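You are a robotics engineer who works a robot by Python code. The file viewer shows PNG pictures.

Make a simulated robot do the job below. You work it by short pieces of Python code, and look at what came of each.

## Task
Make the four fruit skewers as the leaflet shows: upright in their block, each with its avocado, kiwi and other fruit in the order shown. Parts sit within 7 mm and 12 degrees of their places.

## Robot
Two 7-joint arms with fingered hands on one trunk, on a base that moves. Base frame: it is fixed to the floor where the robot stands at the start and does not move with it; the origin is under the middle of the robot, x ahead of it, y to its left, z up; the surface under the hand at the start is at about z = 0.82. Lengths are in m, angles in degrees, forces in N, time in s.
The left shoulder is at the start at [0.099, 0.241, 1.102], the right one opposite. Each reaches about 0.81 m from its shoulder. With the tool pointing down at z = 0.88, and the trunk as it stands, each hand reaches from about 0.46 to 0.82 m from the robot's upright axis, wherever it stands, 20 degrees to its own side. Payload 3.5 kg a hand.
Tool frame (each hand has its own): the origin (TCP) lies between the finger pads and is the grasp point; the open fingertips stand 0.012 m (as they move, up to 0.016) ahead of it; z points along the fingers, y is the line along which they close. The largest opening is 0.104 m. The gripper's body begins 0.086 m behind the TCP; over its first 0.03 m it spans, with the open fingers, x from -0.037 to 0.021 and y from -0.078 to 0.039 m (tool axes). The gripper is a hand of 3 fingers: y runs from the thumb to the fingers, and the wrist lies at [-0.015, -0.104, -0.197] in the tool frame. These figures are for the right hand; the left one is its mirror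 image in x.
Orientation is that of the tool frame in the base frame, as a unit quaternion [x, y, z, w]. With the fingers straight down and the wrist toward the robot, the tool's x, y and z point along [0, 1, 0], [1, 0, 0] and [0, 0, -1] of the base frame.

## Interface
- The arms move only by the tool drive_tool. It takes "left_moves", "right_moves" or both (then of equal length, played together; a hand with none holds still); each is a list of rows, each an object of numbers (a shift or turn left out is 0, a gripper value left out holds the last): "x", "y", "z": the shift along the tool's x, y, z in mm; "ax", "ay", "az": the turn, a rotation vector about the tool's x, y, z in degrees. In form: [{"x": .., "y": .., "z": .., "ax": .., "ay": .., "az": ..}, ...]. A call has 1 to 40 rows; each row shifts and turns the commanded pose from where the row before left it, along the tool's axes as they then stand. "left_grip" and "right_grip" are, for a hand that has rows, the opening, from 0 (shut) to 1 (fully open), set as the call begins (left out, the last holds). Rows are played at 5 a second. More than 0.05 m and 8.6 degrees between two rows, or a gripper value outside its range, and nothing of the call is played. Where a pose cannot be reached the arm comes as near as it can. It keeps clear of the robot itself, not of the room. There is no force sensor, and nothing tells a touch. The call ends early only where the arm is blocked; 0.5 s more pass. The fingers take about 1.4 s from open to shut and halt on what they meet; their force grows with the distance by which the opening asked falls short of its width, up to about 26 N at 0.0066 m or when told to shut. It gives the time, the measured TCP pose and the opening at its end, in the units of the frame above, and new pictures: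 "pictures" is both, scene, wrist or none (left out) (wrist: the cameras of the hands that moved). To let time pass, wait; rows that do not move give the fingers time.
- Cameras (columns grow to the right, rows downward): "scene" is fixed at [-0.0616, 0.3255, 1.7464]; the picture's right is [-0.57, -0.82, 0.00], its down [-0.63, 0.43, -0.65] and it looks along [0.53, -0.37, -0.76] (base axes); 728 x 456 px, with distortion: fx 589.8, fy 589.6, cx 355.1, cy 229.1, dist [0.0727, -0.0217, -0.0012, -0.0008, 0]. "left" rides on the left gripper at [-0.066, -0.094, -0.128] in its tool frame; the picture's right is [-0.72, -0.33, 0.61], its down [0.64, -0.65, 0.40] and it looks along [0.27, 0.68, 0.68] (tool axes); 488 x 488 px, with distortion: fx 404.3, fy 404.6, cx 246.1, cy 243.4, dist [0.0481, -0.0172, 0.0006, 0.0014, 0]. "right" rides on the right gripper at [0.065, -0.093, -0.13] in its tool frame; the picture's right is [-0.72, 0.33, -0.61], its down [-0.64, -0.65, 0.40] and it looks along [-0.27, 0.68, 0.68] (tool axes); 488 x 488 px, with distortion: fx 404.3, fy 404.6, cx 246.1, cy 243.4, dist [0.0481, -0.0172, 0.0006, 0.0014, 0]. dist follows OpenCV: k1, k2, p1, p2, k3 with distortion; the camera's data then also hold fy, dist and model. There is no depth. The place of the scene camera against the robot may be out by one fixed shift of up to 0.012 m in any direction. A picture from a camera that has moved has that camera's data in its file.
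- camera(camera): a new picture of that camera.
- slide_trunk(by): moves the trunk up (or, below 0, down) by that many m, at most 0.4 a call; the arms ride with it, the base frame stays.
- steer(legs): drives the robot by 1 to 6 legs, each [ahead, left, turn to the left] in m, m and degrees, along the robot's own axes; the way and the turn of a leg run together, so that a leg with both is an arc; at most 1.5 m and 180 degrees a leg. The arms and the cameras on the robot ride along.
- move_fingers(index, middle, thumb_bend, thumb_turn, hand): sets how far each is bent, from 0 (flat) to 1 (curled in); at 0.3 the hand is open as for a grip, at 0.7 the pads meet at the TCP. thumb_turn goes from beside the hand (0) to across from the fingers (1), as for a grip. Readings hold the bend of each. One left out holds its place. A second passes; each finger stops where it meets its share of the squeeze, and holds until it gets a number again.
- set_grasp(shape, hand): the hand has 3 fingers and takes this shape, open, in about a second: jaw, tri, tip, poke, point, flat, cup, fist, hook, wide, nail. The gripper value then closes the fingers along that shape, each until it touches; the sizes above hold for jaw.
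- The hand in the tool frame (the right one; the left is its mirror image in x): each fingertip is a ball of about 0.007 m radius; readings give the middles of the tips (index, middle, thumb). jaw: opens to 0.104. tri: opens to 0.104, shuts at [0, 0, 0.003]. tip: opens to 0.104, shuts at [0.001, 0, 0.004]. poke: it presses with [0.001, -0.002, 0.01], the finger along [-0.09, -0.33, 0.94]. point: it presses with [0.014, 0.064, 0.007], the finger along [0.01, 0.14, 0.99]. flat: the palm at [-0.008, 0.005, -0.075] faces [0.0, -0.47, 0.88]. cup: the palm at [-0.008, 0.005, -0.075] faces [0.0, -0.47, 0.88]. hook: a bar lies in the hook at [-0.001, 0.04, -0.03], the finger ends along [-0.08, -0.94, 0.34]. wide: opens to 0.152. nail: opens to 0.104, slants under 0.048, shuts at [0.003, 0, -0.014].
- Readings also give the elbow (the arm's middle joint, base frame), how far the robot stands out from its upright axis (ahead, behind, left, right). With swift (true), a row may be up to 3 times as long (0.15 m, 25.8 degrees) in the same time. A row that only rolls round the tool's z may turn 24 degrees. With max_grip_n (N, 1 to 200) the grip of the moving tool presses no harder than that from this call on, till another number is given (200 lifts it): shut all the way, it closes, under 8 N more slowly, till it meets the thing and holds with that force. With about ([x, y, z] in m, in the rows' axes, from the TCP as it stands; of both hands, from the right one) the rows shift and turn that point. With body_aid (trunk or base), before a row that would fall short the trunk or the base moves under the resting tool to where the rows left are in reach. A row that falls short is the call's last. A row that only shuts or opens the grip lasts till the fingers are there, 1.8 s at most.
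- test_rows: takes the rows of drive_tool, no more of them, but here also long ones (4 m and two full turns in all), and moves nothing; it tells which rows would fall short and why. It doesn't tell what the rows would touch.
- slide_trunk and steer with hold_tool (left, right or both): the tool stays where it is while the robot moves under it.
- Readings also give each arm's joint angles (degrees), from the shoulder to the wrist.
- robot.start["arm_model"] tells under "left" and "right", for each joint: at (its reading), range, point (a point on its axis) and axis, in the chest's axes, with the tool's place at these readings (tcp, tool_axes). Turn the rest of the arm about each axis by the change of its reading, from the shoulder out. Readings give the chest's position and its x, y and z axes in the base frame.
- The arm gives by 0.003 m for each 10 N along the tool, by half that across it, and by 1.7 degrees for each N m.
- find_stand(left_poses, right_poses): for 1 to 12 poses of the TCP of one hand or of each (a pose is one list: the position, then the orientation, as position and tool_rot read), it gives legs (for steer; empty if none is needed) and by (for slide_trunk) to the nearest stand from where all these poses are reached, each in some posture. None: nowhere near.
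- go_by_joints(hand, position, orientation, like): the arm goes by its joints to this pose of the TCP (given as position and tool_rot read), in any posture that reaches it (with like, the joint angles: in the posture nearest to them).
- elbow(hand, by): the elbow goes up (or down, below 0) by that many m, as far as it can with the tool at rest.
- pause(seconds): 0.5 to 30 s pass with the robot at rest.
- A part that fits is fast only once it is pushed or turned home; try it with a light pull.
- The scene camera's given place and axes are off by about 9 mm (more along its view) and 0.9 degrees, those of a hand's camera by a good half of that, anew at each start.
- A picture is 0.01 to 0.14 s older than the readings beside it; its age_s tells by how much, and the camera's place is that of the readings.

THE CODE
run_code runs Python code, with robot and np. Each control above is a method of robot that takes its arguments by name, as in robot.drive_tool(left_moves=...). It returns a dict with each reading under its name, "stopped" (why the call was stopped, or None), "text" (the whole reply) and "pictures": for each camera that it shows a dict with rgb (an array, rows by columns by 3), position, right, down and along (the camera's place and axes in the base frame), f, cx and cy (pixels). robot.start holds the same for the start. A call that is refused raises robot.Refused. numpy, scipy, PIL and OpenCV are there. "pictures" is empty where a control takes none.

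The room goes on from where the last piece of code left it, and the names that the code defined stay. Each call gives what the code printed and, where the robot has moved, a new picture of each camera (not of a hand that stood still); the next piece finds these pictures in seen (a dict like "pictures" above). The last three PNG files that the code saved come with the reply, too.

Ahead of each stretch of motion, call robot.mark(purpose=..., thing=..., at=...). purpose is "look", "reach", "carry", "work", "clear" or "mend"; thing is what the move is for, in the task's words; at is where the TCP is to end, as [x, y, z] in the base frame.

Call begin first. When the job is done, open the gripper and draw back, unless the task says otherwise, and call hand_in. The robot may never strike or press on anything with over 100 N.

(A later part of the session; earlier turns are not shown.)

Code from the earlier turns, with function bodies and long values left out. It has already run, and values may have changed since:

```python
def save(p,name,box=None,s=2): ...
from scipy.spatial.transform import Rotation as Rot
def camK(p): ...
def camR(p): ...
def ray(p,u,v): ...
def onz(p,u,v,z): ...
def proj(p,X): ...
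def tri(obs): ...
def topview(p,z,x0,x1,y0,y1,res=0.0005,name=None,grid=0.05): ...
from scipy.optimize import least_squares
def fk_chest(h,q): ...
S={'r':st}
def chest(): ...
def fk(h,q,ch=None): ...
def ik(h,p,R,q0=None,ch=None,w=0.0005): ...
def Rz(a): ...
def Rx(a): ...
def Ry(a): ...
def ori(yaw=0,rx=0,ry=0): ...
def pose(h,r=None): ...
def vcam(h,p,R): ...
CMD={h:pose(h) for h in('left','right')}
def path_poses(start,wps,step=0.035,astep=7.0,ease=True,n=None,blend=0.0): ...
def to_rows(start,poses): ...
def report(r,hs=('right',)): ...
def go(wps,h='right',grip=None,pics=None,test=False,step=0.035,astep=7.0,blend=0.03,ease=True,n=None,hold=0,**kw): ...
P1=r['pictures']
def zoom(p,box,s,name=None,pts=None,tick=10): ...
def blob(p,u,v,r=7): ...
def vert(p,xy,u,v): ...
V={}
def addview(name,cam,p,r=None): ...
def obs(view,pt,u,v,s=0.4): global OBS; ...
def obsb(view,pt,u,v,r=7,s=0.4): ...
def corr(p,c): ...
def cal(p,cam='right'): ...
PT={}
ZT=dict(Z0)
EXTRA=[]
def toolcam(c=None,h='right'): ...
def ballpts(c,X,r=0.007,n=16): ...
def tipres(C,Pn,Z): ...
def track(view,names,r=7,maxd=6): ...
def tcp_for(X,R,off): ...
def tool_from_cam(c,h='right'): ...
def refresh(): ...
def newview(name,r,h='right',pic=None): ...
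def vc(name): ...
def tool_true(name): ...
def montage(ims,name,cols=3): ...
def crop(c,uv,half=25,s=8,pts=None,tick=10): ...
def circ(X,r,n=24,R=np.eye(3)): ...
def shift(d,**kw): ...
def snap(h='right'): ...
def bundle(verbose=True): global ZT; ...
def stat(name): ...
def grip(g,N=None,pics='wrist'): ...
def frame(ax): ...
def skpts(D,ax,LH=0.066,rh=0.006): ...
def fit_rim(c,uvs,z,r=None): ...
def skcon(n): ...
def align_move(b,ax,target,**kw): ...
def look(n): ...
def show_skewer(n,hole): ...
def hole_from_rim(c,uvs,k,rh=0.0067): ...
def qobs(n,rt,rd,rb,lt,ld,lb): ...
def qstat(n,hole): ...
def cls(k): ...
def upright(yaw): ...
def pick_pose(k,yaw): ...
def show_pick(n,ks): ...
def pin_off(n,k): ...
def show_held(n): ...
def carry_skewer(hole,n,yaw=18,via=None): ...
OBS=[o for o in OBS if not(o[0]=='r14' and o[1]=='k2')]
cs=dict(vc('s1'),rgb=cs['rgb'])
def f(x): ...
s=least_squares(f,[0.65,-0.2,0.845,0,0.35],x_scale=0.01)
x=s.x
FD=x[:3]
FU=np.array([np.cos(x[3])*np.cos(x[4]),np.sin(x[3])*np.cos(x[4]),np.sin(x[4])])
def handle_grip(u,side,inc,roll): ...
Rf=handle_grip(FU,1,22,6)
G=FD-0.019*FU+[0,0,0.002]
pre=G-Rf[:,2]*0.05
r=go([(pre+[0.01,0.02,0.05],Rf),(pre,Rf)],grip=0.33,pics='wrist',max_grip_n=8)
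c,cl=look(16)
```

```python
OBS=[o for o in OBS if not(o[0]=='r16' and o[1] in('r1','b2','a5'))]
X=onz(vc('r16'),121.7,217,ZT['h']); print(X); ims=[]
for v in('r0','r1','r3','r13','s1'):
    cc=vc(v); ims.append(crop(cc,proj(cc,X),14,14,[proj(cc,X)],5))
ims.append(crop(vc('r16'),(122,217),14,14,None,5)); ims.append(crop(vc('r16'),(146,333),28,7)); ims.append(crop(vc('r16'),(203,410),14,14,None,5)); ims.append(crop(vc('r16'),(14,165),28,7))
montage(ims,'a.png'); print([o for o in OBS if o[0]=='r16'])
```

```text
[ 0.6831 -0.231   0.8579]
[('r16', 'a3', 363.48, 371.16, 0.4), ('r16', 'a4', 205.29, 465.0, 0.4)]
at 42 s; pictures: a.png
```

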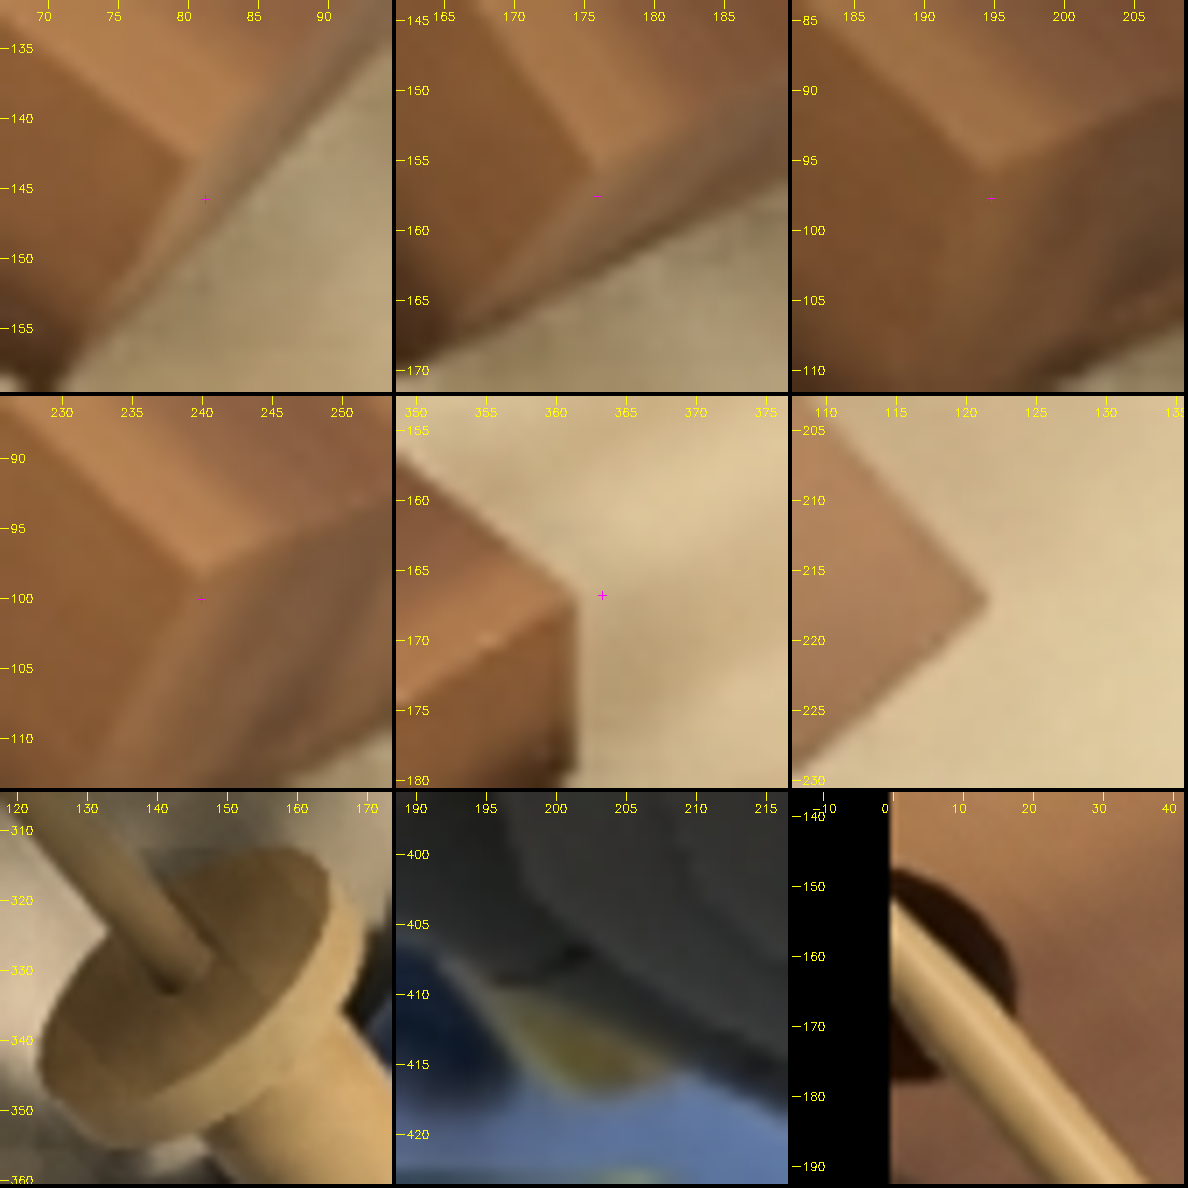

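```python
OBS=[o for o in OBS if not(o[0]=='r16' and o[1]=='a3')]
print(obsb('r16','a5',431,478.5,7))
PT['hB']=X
for v,uv in dict(r0=(80.5,143.3),r1=(176,155.8),r3=(194.8,95.6),r13=(240,98.2),s1=(361.5,166.8),r16=(121.8,217.2)).items(): obs(v,'hB',*uv,0.5)
addview('s16','scene',cs); V['s16']['raw']=cs; V['s16']['p']=dict(P1['scene'],rgb=cs['rgb'])
for k in('h2','h3','a4','k4','a6','k3','k5','b1','k1'): obsb('s16',k,*proj(cs,PT[k]),3)
obs('s16','hB',361.5,166.8,0.5)
PT['q16d']=FD; PT['q16t']=FD+0.0975*FU; PT['q16b']=FD-0.06*FU
obs('s16','q16t',336.6,155.2,0.8); obs('s16','q16d',367.0,186.5,0.7); obs('s16','q16b',387.5,205.8,0.8); obs('l15','q16t',435.3,174.2,0.7); obs('r16','q16d',144.3,330.2,0.5); obs('r16','q16b',205.3,408.5,1.5)
EXTRA.append(skcon('q16')); EXTRA.append(lambda C,Pn,Z:(np.linalg.norm(Pn['q16d']-Pn['q16b'])-0.060)/0.0005)
PT['q16p']=FD+0.07*FU; obs('r16','q16p',10,170,0.5); EXTRA.append(lambda C,Pn,Z:np.cross(Pn['q16t']-Pn['q16d'],Pn['q16p']-Pn['q16d'])/0.0975/0.0001)
bundle(2); p,R=stat('r16')
FD=PT['q16d']; FU=(PT['q16t']-PT['q16b']); FU/=np.linalg.norm(FU); print(FD,FU,np.degrees(np.arcsin(FU[2])),np.degrees(np.arctan2(FU[1],FU[0])))
c=vc('r16')
for z in(0.822,0.826,0.83): print('rim',z,onz(c,130,410,z),onz(c,200,308,z),onz(cs,372,198.5,z))
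print('tray corner',tri([(c,343,121),(vc('r0'),224,312),(vc('s1'),468,136)]))
```

```text
(np.float64(429.92), np.float64(479.77), np.float64(6.5))
scene [0.6 0.  5.2] [0.09 0.63 1.21] +- [4.3 4.2 2.5] [0.22 0.21 0.14]
left [-8.8  3.6 -2.1] [ 0.13 -0.03 -0.29] +- [1.8 2.3 2.1] [0.25 0.22 0.14]
right [6.4 2.5 2.6] [-0.05  0.35 -0.46] +- [0.5 0.5 0.9] [0.09 0.1  0.08]
{'a': 0.8434, 'b': 0.8405, 'h': 0.8584, 'k': 0.8355, 'r': 0.8436, 'sd': 0.8886, 'st': 0.9864, 'zd': 0.889, 'zt': 0.9861} cost 36.8 n 205
a1 [ 0.545  -0.4816  0.8434] [0.9 0.8 1. ]
a2 [ 0.4876 -0.4349  0.8434] [0.8 0.5 1. ]
a3 [ 0.5117 -0.3131  0.8434] [0.7 0.4 0.9]
a4 [ 0.572  -0.1932  0.8435] [0.7 0.5 0.9]
a5 [ 0.4203 -0.3046  0.8433] [0.7 0.5 1. ]
a6 [ 0.4825 -0.1489  0.8435] [0.8 0.7 0.9]
b1 [ 0.4143 -0.1101  0.8405] [2.7 2.5 4.9]
b2 [ 0.3964 -0.5075  0.8405] [2.  1.3 4.8]
d1 [ 0.7078 -0.0089  0.889 ] [1.  0.6 1.7]
h1 [ 0.7086 -0.0095  0.8584] [0.8 0.5 1. ]
h2 [ 0.7147 -0.0731  0.8584] [0.7 0.5 1. ]
h3 [ 0.7207 -0.1368  0.8583] [0.7 0.5 1. ]
h4 [ 0.7268 -0.2005  0.8583] [0.8 0.5 1. ]
hA [0.751  0.0187 0.8583] [0.9 0.6 1. ]
hB [ 0.6847 -0.2288  0.8585] [0.7 0.5 1. ]
k1 [ 0.568  -0.418   0.8355] [0.9 0.6 1. ]
k2 [ 0.477  -0.3756  0.8355] [0.7 0.5 1. ]
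k3 [ 0.4851 -0.208   0.8355] [0.7 0.5 0.9]
k4 [ 0.5408 -0.0995  0.8355] [0.8 0.6 0.9]
k5 [ 0.3621 -0.1209  0.8355] [1. 1. 1.]
q16b [ 0.5814 -0.2176  0.8293] [0.8 0.9 1.8]
q16d [ 0.6381 -0.2092  0.8468] [0.7 0.7 1.4]
q16p [ 0.7185 -0.1972  0.8717] [0.9 0.9 1.7]
q16t [ 0.7307 -0.1954  0.8754] [1.2 0.9 1.8]
q7b [ 0.7033 -0.0112  0.8759] [0.9 0.6 1.3]
q7d [ 0.7069 -0.01    0.9355] [1.  0.5 1.4]
q7t [ 0.7128 -0.0079  1.033 ] [1.6 0.6 1.5]
q8b [ 0.7079 -0.0087  0.8631] [0.9 0.6 1.3]
q8d [ 0.7082 -0.0088  0.9232] [1.  0.5 1.4]
q8t [ 0.7088 -0.0088  1.0211] [1.5 0.6 1.3]
r1 [ 0.564  -0.3293  0.8436] [0.9 0.5 1.1]
r2 [ 0.4172 -0.2206  0.8436] [0.9 0.9 1.2]
s1d [ 0.3719 -0.2985  0.8886] [0.8 0.7 1.1]
s1t [ 0.3721 -0.2984  0.9864] [0.8 0.8 0.9]
s2d [ 0.3777 -0.3482  0.8886] [0.7 0.5 1.1]
s2t [ 0.3777 -0.3482  0.9864] [0.7 0.5 0.9]
s3d [ 0.3834 -0.3977  0.8886] [0.7 0.5 1. ]
s3t [ 0.3836 -0.3977  0.9864] [0.7 0.5 0.9]
s4d [ 0.3893 -0.4474  0.8886] [0.8 0.5 1.1]
s4t [ 0.3894 -0.4475  0.9865] [0.8 0.5 0.9]
t1 [ 0.7087 -0.0088  0.9861] [1.3 0.6 1.6]
l0 [ 0.1 -0.1 -0. ] [ 0.04  0.03 -0.02]
l1 [0.1 0.  0. ] [-0.02  0.01 -0.02]
l10 [-0. -0. -0.] [ 0.01 -0.01  0.  ]
l11 [-0.1  0.1  0. ] [-0.02 -0.03  0.02]
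l12 [-0.2  0.1 -0. ] [-0.03 -0.04  0.01]
l15 [-0.  -0.1 -0. ] [ 0.03 -0.   -0.01]
l7 [ 0.2  0.  -0. ] [-0.    0.06 -0.02]
l8 [-0.1  0.   0. ] [ 0.01 -0.01 -0.  ]
l9 [-0.1 -0.  -0. ] [ 0.01 -0.01  0.  ]
r0 [0.1 0.2 0.5] [-0.09  0.07 -0.04]
r1 [-0.1  0.1  0.1] [ 0.01 -0.01 -0.01]
r12 [-0.3 -0.1  0. ] [ 0.03 -0.06  0.04]
r13 [-0.1  1.   0.3] [-0.04 -0.01 -0.06]
r14 [0.6 0.4 0.2] [ 0.04  0.1  -0.06]
r15 [-0.2 -0.3  0.1] [ 0.05 -0.03  0.03]
r16 [-1.4 -0.4  0.1] [ 0.08 -0.08 -0.05]
r2 [-0.1 -0.1 -0. ] [-0.06  0.01  0.06]
r3 [0.1 0.4 0.2] [-0.07 -0.02  0.02]
r4 [-0.3 -0.3 -0.5] [ 0.04 -0.06  0.05]
r5 [-0.3 -0.  -0.5] [ 0.04 -0.07  0.04]
r6 [-0.  -1.5 -0.1] [ 0.05 -0.01 -0.  ]
r7 [ 0.4  0.1 -0.4] [-0.05  0.05 -0.02]
r8 [ 0.6  0.6 -0.1] [-0.05  0.05 -0.08]
r9 [-0.1  0.  -0. ] [-0.   -0.02  0.01]
s1 [-0.  0.  0.] [0.01 0.02 0.04]
s16 [ 0. -0. -0.] [-0.    0.01 -0.01]
big [('r16', 'q16b', [2.3, -1.3])]
r16 true [ 0.6261 -0.2209  0.8848] true-cmd mm [-3.  -0.1 -1. ] [-0.07  0.28  0.14]
[ 0.6381 -0.2092  0.8468] [0.9459 0.1403 0.2926] 17.015225040480825 8.440012793030844
rim 0.822 [ 0.6096 -0.1902  0.822 ] [ 0.6194 -0.2549  0.822 ] [ 0.6236 -0.2105  0.822 ]
rim 0.826 [ 0.6109 -0.189   0.826 ] [ 0.6205 -0.2524  0.826 ] [ 0.6207 -0.2082  0.826 ]
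rim 0.83 [ 0.6121 -0.1878  0.83  ] [ 0.6216 -0.2499  0.83  ] [ 0.6177 -0.2059  0.83  ]
tray corner (array([ 0.6475, -0.5076,  0.8283]), [array([0.1, 0.4]), array([-0.4,  1.2]), array([-0.6, -0.6])])
at 42 s; pictures: none, as the robot has not moved
```

```python
HG=np.array([-0.002,0.0,0.003])
Rf=handle_grip(FU,1,20,2); ptgt=FD-0.0215*FU-Rf@HG; print(ptgt,ik('right',ptgt,Rf))
def go_true(view,ptgt,Rtgt,via=None,**kw):
    p,R=tool_true(view); pc,Rc=V[view]['cmd']; dp=pc-p; dR=Rc@R.T
    wps=[(np.array(v)+dp,dR@Rtgt) for v in (via or [])]+[(ptgt+dp,dR@Rtgt)]
    return go(wps,**kw)
r=go_true('r16',ptgt,Rf,via=[ptgt+[0,0,0.02]],step=0.015,blend=0.01,pics='wrist')
c=newview('r17',r); print(track('r17',['a4','a5'],12))
zoom(c,(120,220,340,440),4.5,'a.png',np.vstack([proj(c,skpts(FD,FU,0.06))]+[ballpts(toolcam(),X) for X in r['right_fingertips']]),20)
```

```text
[ 0.6199 -0.2119  0.8434] (array([  98.4162,   17.4073,  -93.5961,   65.6825,   62.091 , -107.9171,  125.6677]), np.float64(3.489517913776992e-05), np.float64(1.7482417785458514e-05))
right t 43.5 stop None p [ 0.6193 -0.2116  0.8447] err mm [-3.6  0.3  0.2] deg [0.2  0.4  0.13] w 0.0354 q [101.8, 16.9, -100.2, 65.3, 68.1, -104.4, 127.0]
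{'a4': ([0.7, 4.1], 13.4)}
at 43 s; pictures: scene, right, a.png
```

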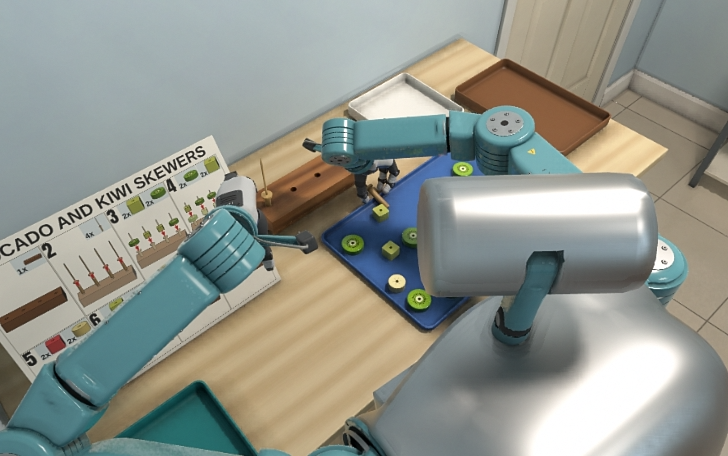

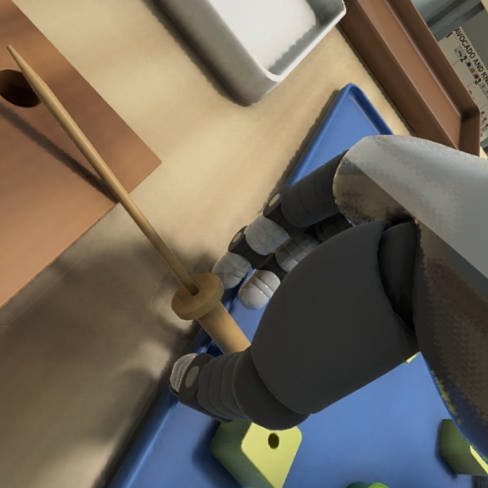

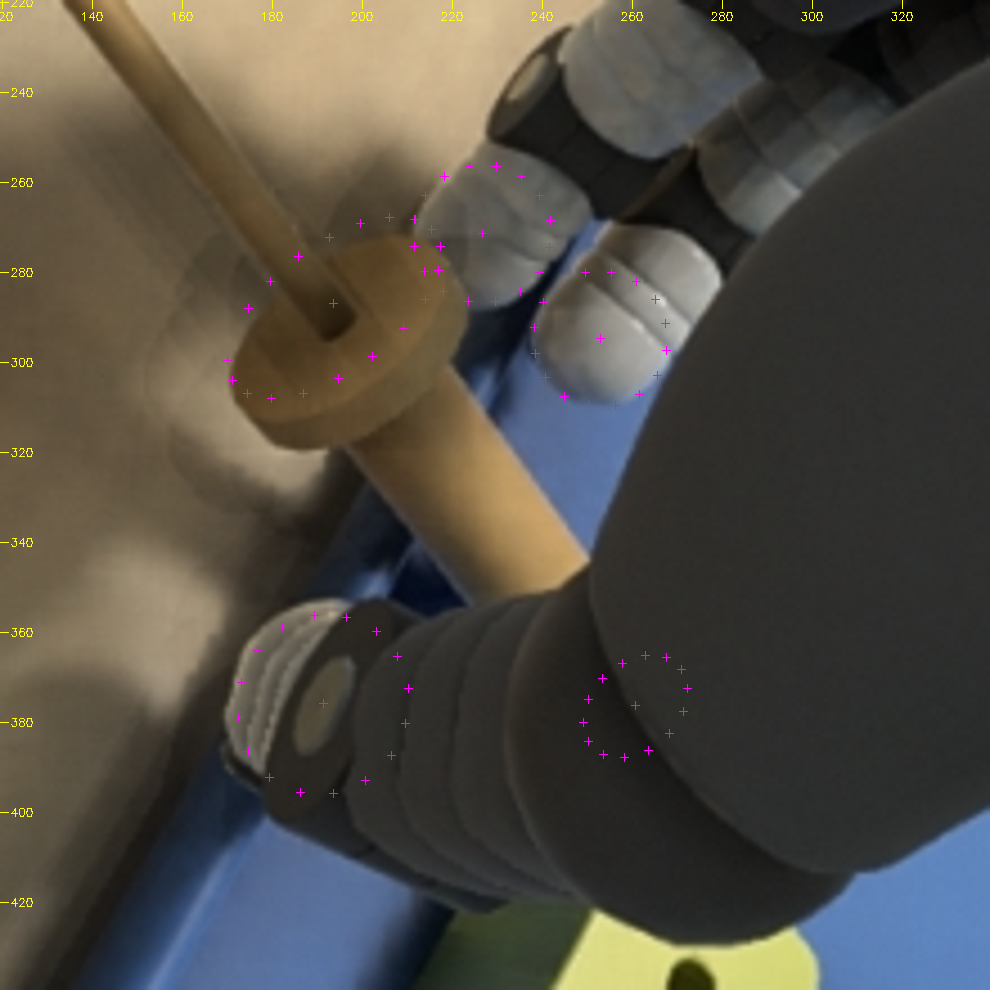

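```python
c=vc('r17'); montage([crop(c,(9,47),14,14,None,5),crop(c,(161,162),14,14,None,5)],'a.png')
obs('r17','q16d',194.2,291.6,0.5); obs('r17','hB',161,161.8,0.5); obs('r17','q16t',9,46.5,0.8); print(obsb('r17','a4',273,440,12))
bundle(); p,R=stat('r17')
FD=PT['q16d']; FU=(PT['q16t']-PT['q16b']); FU/=np.linalg.norm(FU)
print('handle grip point in tool',R.T@(FD-0.0215*FU-p),R.T@FU,FD)
```

```text
(np.float64(273.11), np.float64(440.47), np.float64(13.4))
right [6.6 2.2 1.5] [-0.03  0.33 -0.47] +- [0.5 0.5 0.7] [0.08 0.1  0.08]
{'a': 0.8445, 'b': 0.8421, 'h': 0.8596, 'k': 0.8366, 'r': 0.8447, 'sd': 0.8899, 'st': 0.9874, 'zd': 0.8903, 'zt': 0.9873} cost 36.2 n 209
big [('r16', 'q16b', [1.7, -1.3])]
r17 true [ 0.6195 -0.2125  0.8447] true-cmd mm [-3.3 -0.6  0.2] [0.12 0.31 0.11]
handle grip point in tool [-0.0021 -0.001   0.0034] [ 0.9363 -0.0051 -0.3513] [ 0.6373 -0.2087  0.8479]
at 43 s; pictures: a.png
```

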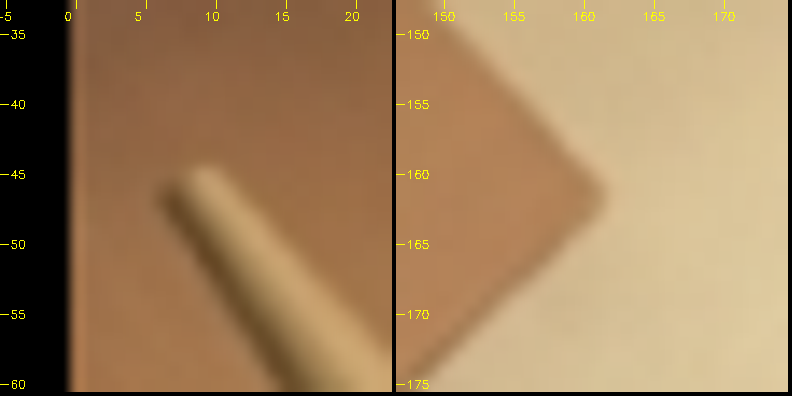

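```python
r=go([(CMD['right'][0]+[0,0.0005,-0.0008],CMD['right'][1])],n=1,grip=0,max_grip_n=8,hold=4,pics='wrist'); print(r['right_fingertips'])
c=newview('r18',r); obsb('r18','a4',273,440,12)
zoom(c,(120,220,340,440),4.5,'a.png',np.vstack([proj(c,skpts(FD,FU,0.06))]+[ballpts(toolcam(),X) for X in r['right_fingertips']]),20)
```

```text
right t 45.0 stop None p [ 0.6211 -0.2118  0.847 ] err mm [-1.8 -0.4  3.3] deg [0.55 0.31 0.23] w 0.0028 q [101.9, 16.8, -99.9, 65.2, 68.1, -104.3, 127.0]
[[0.006, 0.0078, 0.0038], [-0.0109, 0.006, 0.0047], [0.0003, -0.0173, 0.0036]]
at 45 s; pictures: scene, right, a.png
```

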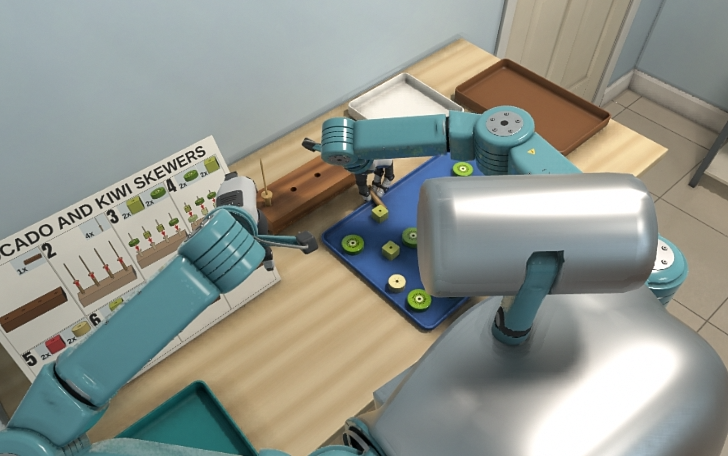

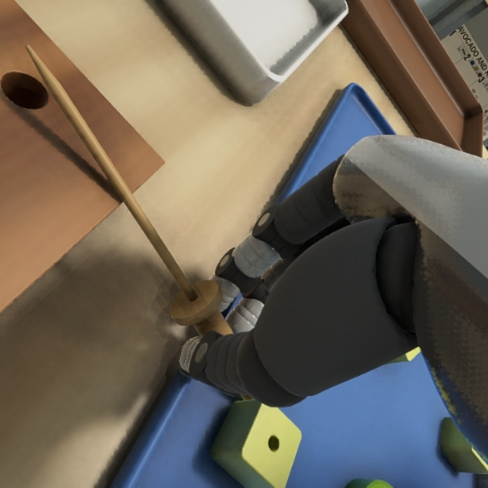

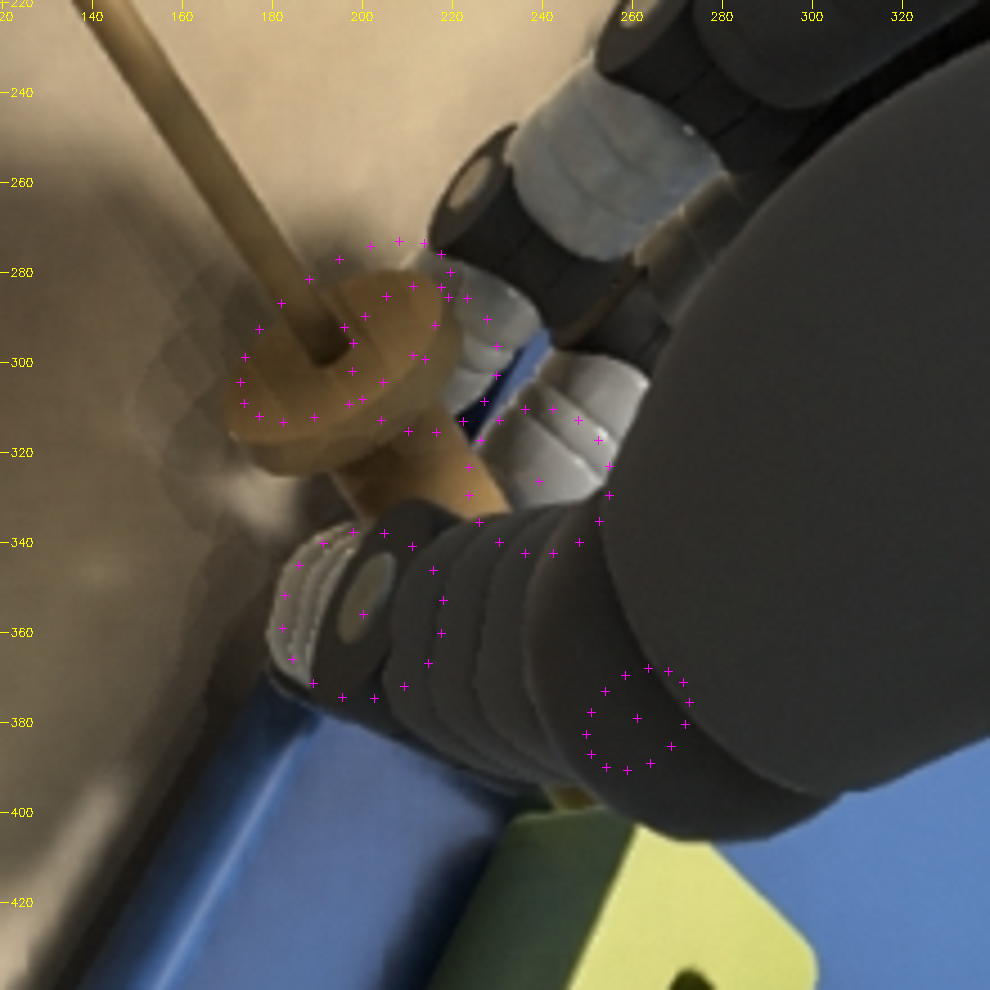

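```python
c=vc('r18'); cl=newview('l18',r,'left',snap('left')); print(track('l18',['h2','h3'],7))
montage([crop(c,(28,47),14,14,None,5),crop(c,(164,163),14,14,None,5),crop(c,(194,299),28,7),crop(c,(246,397),14,14,None,5),crop(cl,(440,175),28,7),crop(c,(24,90),28,7)],'a.png')
```

```text
{'h2': ([0.1, 0.3], 7.7), 'h3': ([-0.1, 0.4], 7.5)}
at 45 s; pictures: a.png
```

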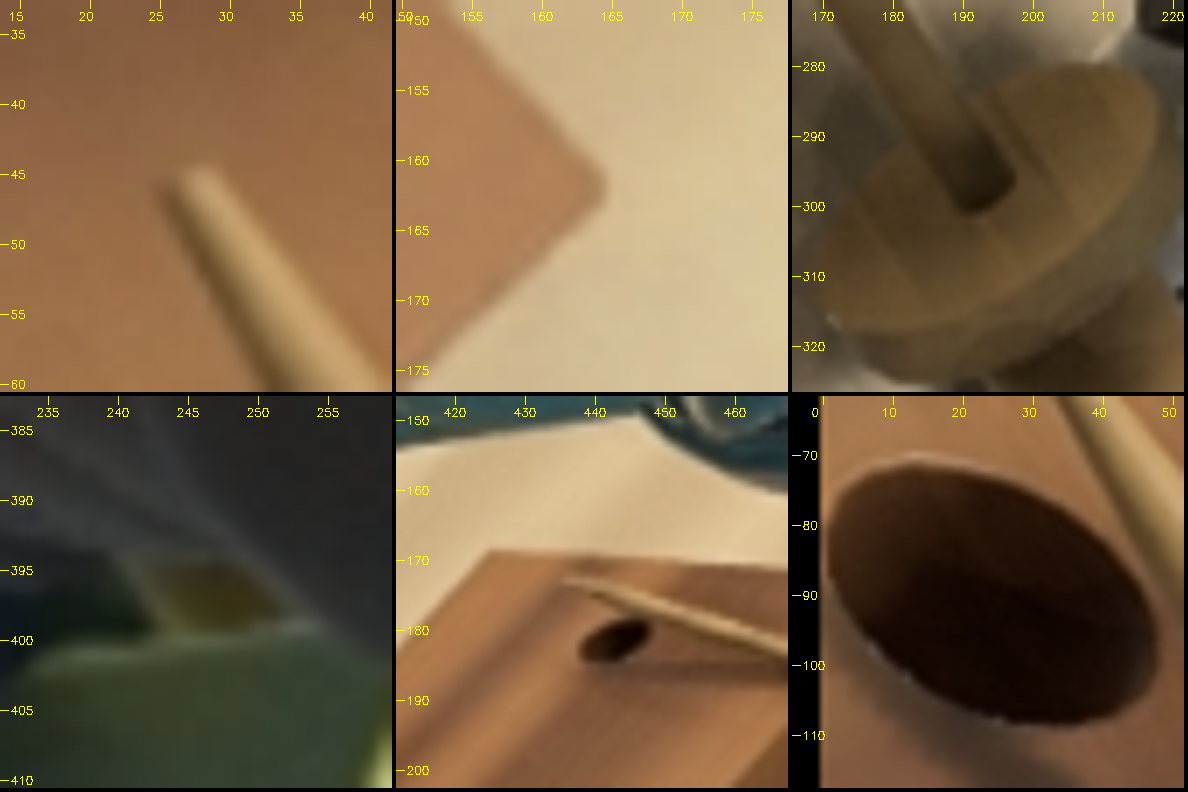

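```python
obs('r18','hB',164.7,162,0.5); obs('r18','h4',24.2,89.6,0.6)
for k in 'tdb': PT['q18'+k]=PT['q16'+k].copy()
obs('r18','q18t',27,46,0.6); obs('l18','q18t',436,172.7,0.6); obs('r18','q18d',193.6,298,0.5); obs('r18','q18b',252.5,391.5,3.0)
EXTRA.append(skcon('q18')); EXTRA.append(lambda C,Pn,Z:(np.linalg.norm(Pn['q18d']-Pn['q18b'])-0.060)/0.0005)
bundle(); p,R=stat('r18')
SK={k:R.T@(PT['q18'+k]-p) for k in 'tdb'}; u=(SK['t']-SK['b']); u/=np.linalg.norm(u); print(SK,u,PT['q18b'],PT['q18d'],PT['q18t'])
for nm,X in zip('imt',r['right_fingertips']):
    d=np.array(X)-SK['d']; print(nm,'along',round(d@u*1000,1),'perp',np.round((d-u*(d@u))*1000,1),'world',p+R@X)
```

```text
right [6.2 2.2 1.3] [ 0.03  0.42 -0.52] +- [0.5 0.5 0.7] [0.08 0.09 0.08]
{'a': 0.8448, 'b': 0.8421, 'h': 0.8603, 'k': 0.8369, 'r': 0.8452, 'sd': 0.89, 'st': 0.9874, 'zd': 0.8909, 'zt': 0.9879} cost 49.7 n 218
big [('r16', 'q16b', [1.7, -1.4]), ('r18', 'q18b', [1.5, -0.7])]
r18 true [ 0.6205 -0.2123  0.8446] true-cmd mm [-2.4 -0.9  0.9] [0.61 0.56 0.53]
{'t': array([ 0.1068,  0.0013, -0.04  ]), 'd': array([ 0.0167, -0.0029, -0.0029]), 'b': array([-0.0387, -0.0055,  0.0199])} [ 0.9239  0.0429 -0.3802] [ 0.5803 -0.2126  0.8271] [ 0.6367 -0.2068  0.8467] [ 0.7283 -0.1974  0.8786]
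i along -12.0 perp [ 0.4 11.2  2.2] world [ 0.6274 -0.2189  0.8401]
m along -28.0 perp [-1.7 10.1 -3. ] world [ 0.6105 -0.2199  0.8402]
t along -18.3 perp [  0.5 -13.6  -0.4] world [ 0.6177 -0.1951  0.8418]
at 45 s; pictures: none, as the robot has not moved
```

```python
robot.mark(purpose='mend',thing='fallen skewer',at=[0.715,-0.073,0.90])
r=shift([-0.002,0,0.04],step=0.012,pics='wrist'); print(r['right_fingertips'])
c=newview('r19',r)
def show_SK(n,name='a.png'):
    c=toolcam(); c['rgb']=V['r%s'%n]['raw']['rgb']; t,d,b=[SK[k] for k in 'tdb']; F=frame((t-b)/np.linalg.norm(t-b))
    montage([crop(c,proj(c,t),40,5,[proj(c,t)],10),crop(c,proj(c,d),40,5,proj(c,np.vstack([d,circ(d,0.0109,12,F)]))),crop(c,proj(c,b),40,5,proj(c,np.vstack([b,circ(b,0.006,12,F)])),10)],name)
show_SK(19)
def vertical_R(az):
    u=SK['t']-SK['b']; u=u/np.linalg.norm(u); z=np.array([0,0,1.]); f=z-u*(z@u); f/=np.linalg.norm(f)
    a=np.radians(az); F=np.array([np.cos(a),np.sin(a),0]); U=np.array([0,0,1.])
    return np.c_[F,np.cross(U,F),U]@np.c_[f,np.cross(u,f),u].T
for az in(20,35,50,65,80):
    Rb=vertical_R(az); pb=PT['h2']+[0,0,0.008]-Rb@SK['b']; q,ep,er=ik('right',pb,Rb); print(az,pb,np.round(q),round(ep,1),fk('right',q)[2][[3,5]].round(3).tolist())
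```

```text
right t 46.3 stop None p [ 0.6179 -0.2124  0.8813] err mm [-3.  -1.  -2.4] deg [0.2  0.4  0.13] w 0.0041 q [107.4, 17.6, -102.6, 67.6, 73.1, -105.8, 127.0]
[[0.006, 0.0061, 0.0037], [-0.0109, 0.006, 0.0047], [0.0003, -0.0141, 0.0028]]
20 [ 0.7117 -0.0775  0.9119] [ 86.  16. -93.  86.   0. -88. 172.] 0.0 [[0.384, -0.297, 1.016], [0.498, -0.045, 0.968]]
35 [ 0.713  -0.0779  0.9119] [ 90.  25. -98.  92.   0. -70. 172.] 0.0 [[0.376, -0.345, 1.035], [0.498, -0.102, 0.968]]
50 [ 0.7143 -0.078   0.9119] [ 85.  33. -90.  92.  -2. -49. 162.] 0.0 [[0.355, -0.382, 1.02], [0.513, -0.157, 0.968]]
65 [ 0.7156 -0.0777  0.9119] [ 74.  35. -71.  86.  14. -26. 129.] 0.0 [[0.333, -0.392, 0.983], [0.541, -0.206, 0.968]]
80 [ 0.7168 -0.077   0.9119] [ 75.  33. -68.  73.  88. -16.  52.] 0.0 [[0.339, -0.385, 0.986], [0.582, -0.246, 0.968]]
at 46 s; pictures: scene, right, a.png
```

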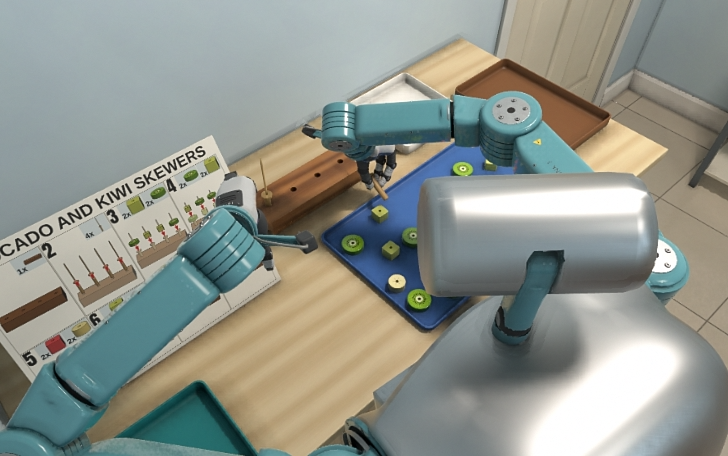

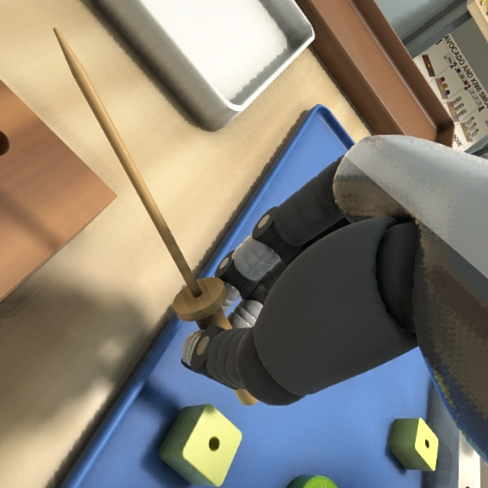

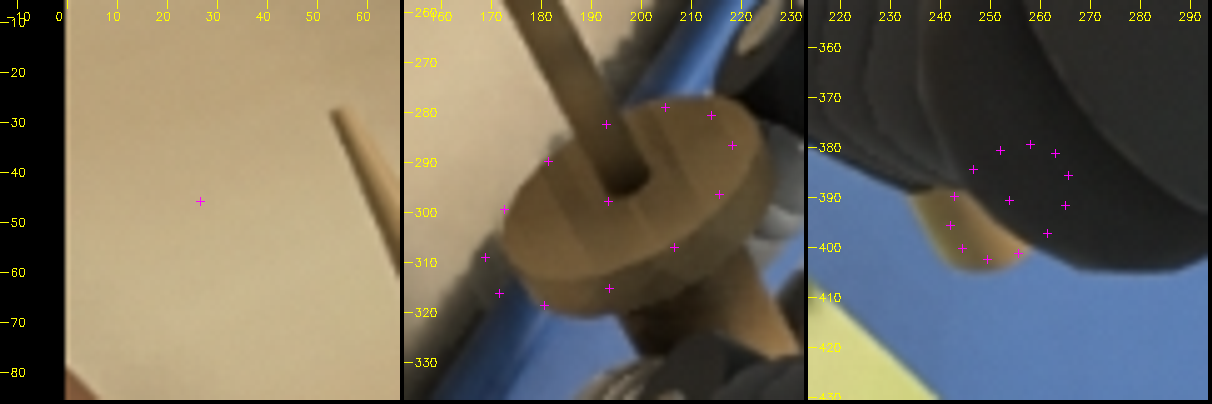

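```python
c2=snap(); cl=newview('l19',r,'left',snap('left')); print(track('l19',['h2','h3','h4'],7))
montage([crop(c2,(55,30),14,14,None,5),crop(c2,(199,297),28,7),crop(c2,(248,396),14,14,None,5),zoom(cl,(388,80,488,180),3.9),crop(c2,(116,198),14,14,None,5)],'a.png')
```

```text
{'h2': ([0.2, 0.5], 7.7), 'h3': ([0.2, 0.5], 7.5), 'h4': ([0.0, 0.6], 7.3)}
at 46 s; pictures: a.png
```

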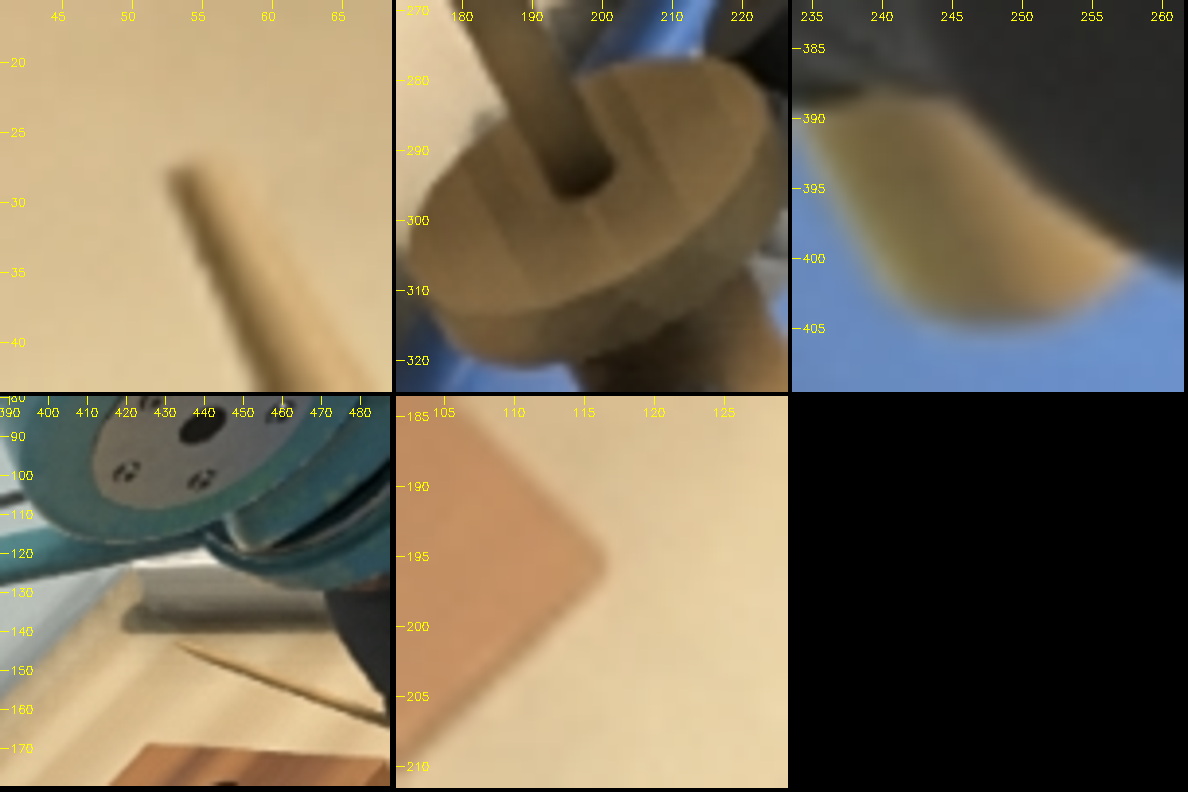

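```python
def fit_held(n,rt=None,rd=None,rb=None,lt=None,ld=None,lb=None,sb=0.5):
    """pose of the held skewer from one right and one left view (cameras as fitted)"""
    c,cl=vc('r%s'%n),vc('l%s'%n); p,R=tool_true('r%s'%n); D0_=p+R@SK['d']; u0=R@(SK['t']-SK['b']); u0/=np.linalg.norm(u0); F=frame(u0)
    def pts(x):
        u=u0+F[:,0]*x[3]+F[:,1]*x[4]; u=u/np.linalg.norm(u); D=D0_+x[:3]; return D+0.0972*u,D,D-0.060*u
    def f(x):
        o=[x[:3]/0.01]
        for X,a,b,s in zip(pts(x),(rt,rd,rb),(lt,ld,lb),(0.7,0.5,sb)):
            if a is not None: o.append((proj(c,X)-a)/s)
            if b is not None: o.append((proj(cl,X)-b)/s)
        return np.concatenate(o)
    s=least_squares(f,np.zeros(5),x_scale=0.001); t,d,b=pts(s.x); SK.update(t=R.T@(t-p),d=R.T@(d-p),b=R.T@(b-p))
    u=(t-b)/np.linalg.norm(t-b); print('res',np.round(s.fun[3:],1),'u tool',R.T@u,'d tool',SK['d'],'tilt',np.degrees(u[:2])); return b,u,p
obs('r19','hB',116.8,195.7,0.5); print(track('r19',['a4','a5'],11))
bundle(); stat('r19')
b,u,p=fit_held(19,(54.5,28),(197.6,294),(249,394),(433.5,143.3),sb=1.0)
u=(SK['t']-SK['b']); u/=np.linalg.norm(u)
for nm,X in zip('imt',r['right_fingertips']):
    d=np.array(X)-SK['d']; print(nm,'along',round(d@u*1000,1),'perp',np.round((d-u*(d@u))*1000,1))
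p0,R0=CMD['right']
for az in(35,50,65):
    Rb=vertical_R(az); pb=PT['h2']+[0,0,0.008]-Rb@SK['b']
    go([(pb+[-0.015,-0.02,0.015],Rb),(pb,Rb)],test=True)
    q=S['r']['right_joint angles']
    for pp,RR in path_poses(CMD['right'],[(pb+[-0.015,-0.02,0.015],Rb),(pb,Rb)]):
        q,ep,er=ik('right',pp,RR,q)
    print(az,np.round(q))
```

```text
{'a5': ([2.4, 0.1], 5.9)}
right [6.2 2.2 1.2] [ 0.03  0.41 -0.5 ] +- [0.5 0.5 0.6] [0.08 0.09 0.07]
{'a': 0.845, 'b': 0.8422, 'h': 0.8604, 'k': 0.837, 'r': 0.8453, 'sd': 0.8901, 'st': 0.9875, 'zd': 0.891, 'zt': 0.988} cost 50.4 n 223
big [('r16', 'q16b', [1.6, -1.4]), ('r18', 'q18b', [1.5, -0.7])]
r19 true [ 0.6171 -0.2123  0.8812] true-cmd mm [-3.8 -0.9 -2.5] [0.2  0.33 0.1 ]
res [ 0.4  0.2 -1.1 -0.6 -0.7 -0.   1.  -0.1] u tool [ 0.9022  0.0989 -0.4199] d tool [ 0.017  -0.0022 -0.0056] tilt [53.2364  1.8636]
i along -13.0 perp [0.7 9.6 3.8]
m along -28.7 perp [-2.  11.  -1.8]
t along -19.8 perp [  1.1 -10.    0. ]
every row is in reach
right fingertips at the last pose, as now bent (base frame): [[0.719, -0.079, 0.914], [0.715, -0.083, 0.898], [0.703, -0.064, 0.907]]
35 [  94.   24. -104.   92.    3.  -70.  172.]
every row is in reach
right fingertips at the last pose, as now bent (base frame): [[0.721, -0.077, 0.914], [0.717, -0.082, 0.899], [0.702, -0.066, 0.907]]
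50 [ 91.  32. -98.  92.  -2. -48. 164.]
every row is in reach
right fingertips at the last pose, as now bent (base frame): [[0.721, -0.074, 0.915], [0.719, -0.08, 0.899], [0.7, -0.069, 0.907]]
65 [ 84.  36. -86.  85.   5. -24. 145.]
at 46 s; pictures: scene
```

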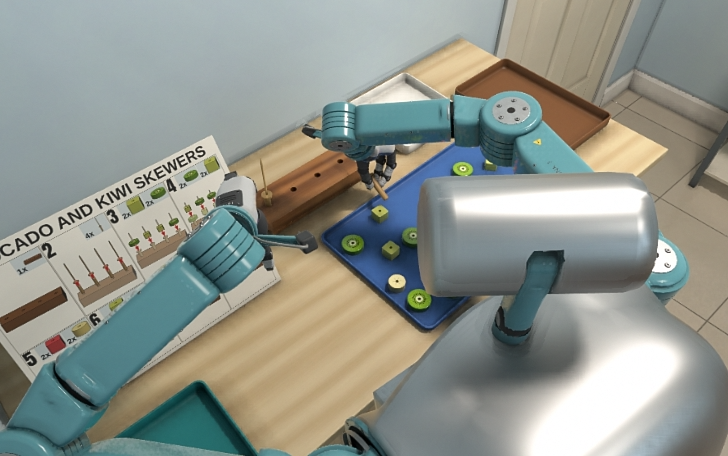

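```python
Rb=vertical_R(58); pb=PT['h2']+[0,0,0.008]-Rb@SK['b']
robot.mark(purpose='carry',thing='skewer',at=(pb+[0,0,-0.028]).round(4).tolist())
r=go_true('r19',pb,Rb,via=[pb+[-0.012,-0.018,0.017]],pics='none',blend=0.015); print(r['right_fingertips'])
c,cl=look(20); print(track('l20',['h3','h4'],7))
def show2(n,hole,half=20):
    c,cl=vc('r%s'%n),vc('l%s'%n); p,R=tool_true('r%s'%n); t,d,b=[p+R@SK[k] for k in 'tdb']; F=frame((t-b)/np.linalg.norm(t-b)); s=392/(2*half)
    ims=[]
    for cc in(cl,c):
        ims+=[crop(cc,proj(cc,t),half,s,[proj(cc,t)],5),crop(cc,proj(cc,d),half if cc is cl else 28,s if cc is cl else 7,proj(cc,np.vstack([d,circ(d,0.0109,12,F)])),5 if cc is cl else 10),crop(cc,proj(cc,0.5*(b+PT[hole])),14 if cc is cl else 24,14 if cc is cl else 8.1,proj(cc,np.vstack([b,circ(b,0.006,10,F),PT[hole]])),5)]
    montage(ims,'a.png'); print([(np.round(proj(cl,X),1).tolist(),np.round(proj(c,X),1).tolist()) for X in(t,d,b,PT[hole])])
show2(20,'h2')
```

```text
right t 49.6 stop None p [ 0.7144 -0.076   0.913 ] err mm [-5.4 -0.3 -0.4] deg [-0.    0.44  0.27] w 0.0047 q [82.6, 35.1, -84.9, 89.7, 2.0, -35.8, 148.2]
[[0.0055, 0.0077, 0.0035], [-0.0109, 0.006, 0.0047], [0.0003, -0.0141, 0.0028]]
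{'h3': ([0.1, 0.6], 7.4), 'h4': ([0.3, 0.3], 6.5)}
[([327.5, 141.9], [54.8, 28.1]), ([363.1, 206.8], [197.3, 294.0]), ([382.1, 241.1], [250.1, 393.9]), ([384.5, 246.0], [257.6, 405.5])]
at 50 s; pictures: scene, right, a.png
```

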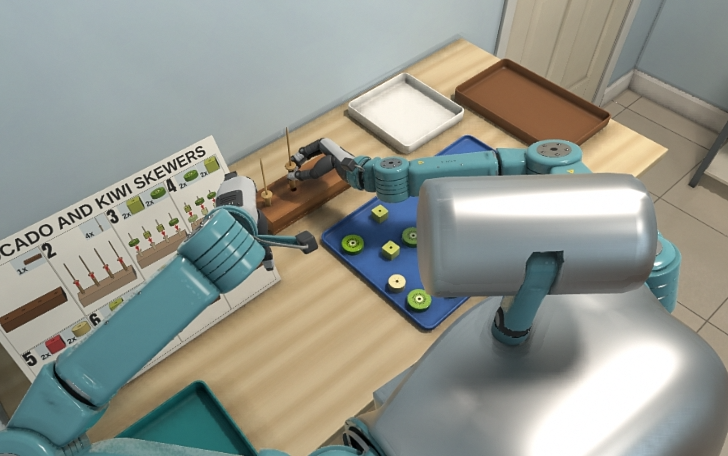

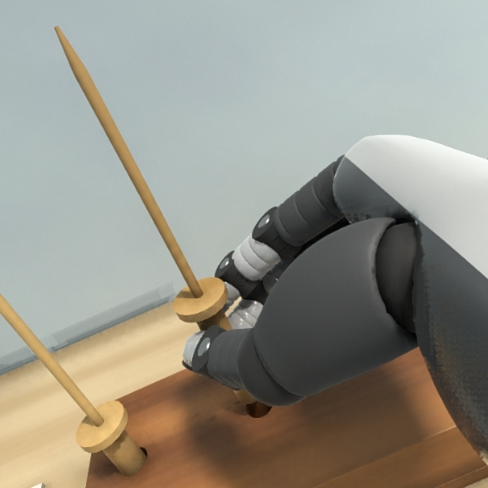

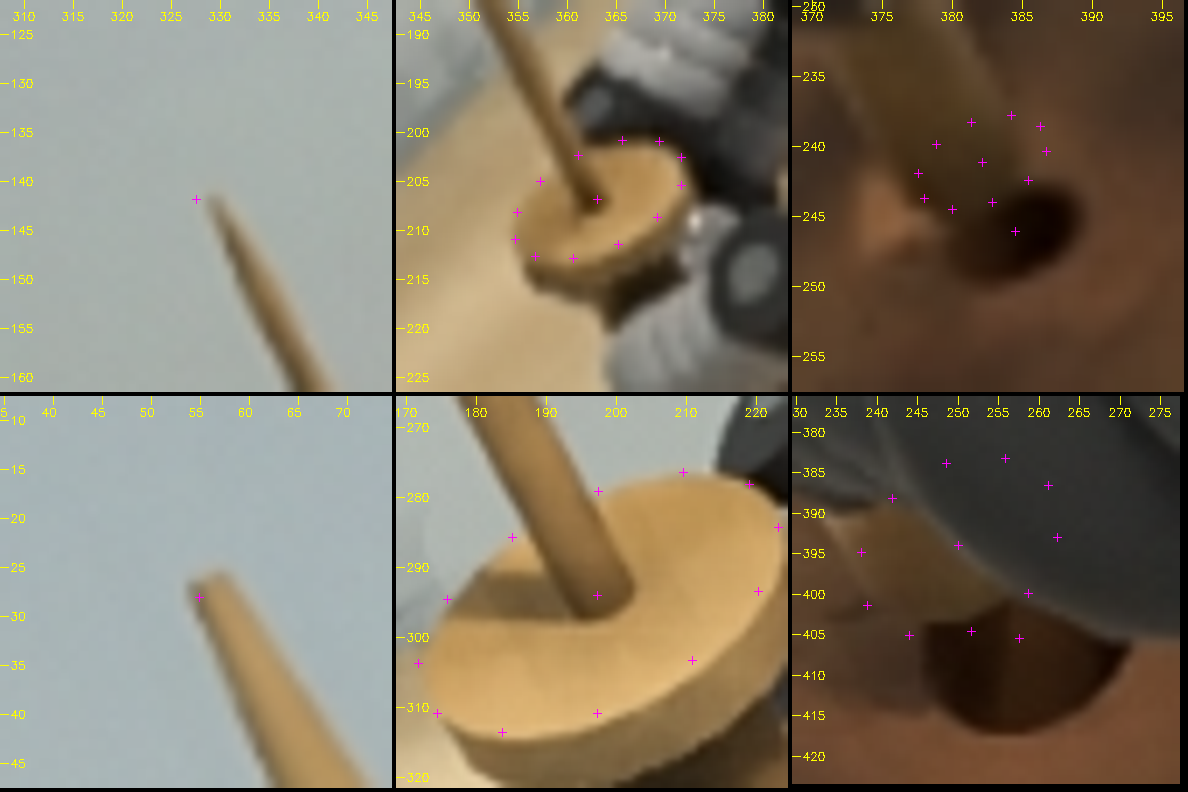

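```python
def enh(im):
    x=im.astype(float); lo,hi=np.percentile(x,1),np.percentile(x,97); return (np.clip((x-lo)/(hi-lo),0,1)**0.8*255).astype(np.uint8)
c,cl=vc('r20'),vc('l20')
montage([enh(crop(cl,(382,243),14,20,None,5)),enh(crop(c,(254,402),24,11.6,None,5)),crop(c,(101,424),35,8,proj(c,np.vstack([PT['d1'],circ(PT['d1'],0.0109,12)])))],'a.png',2)
u1=hole_from_rim(c,[(245.7,406),(247,412.5),(251,416.2),(256,417.2),(263,415),(268,411),(271.3,406)],'h2'); print(u1)
```

```text
rim res [-0.1043 -0.0801  0.0586  0.1187 -0.044  -0.1133 -0.0293]
[258.722  404.1208]
at 50 s; pictures: a.png
```

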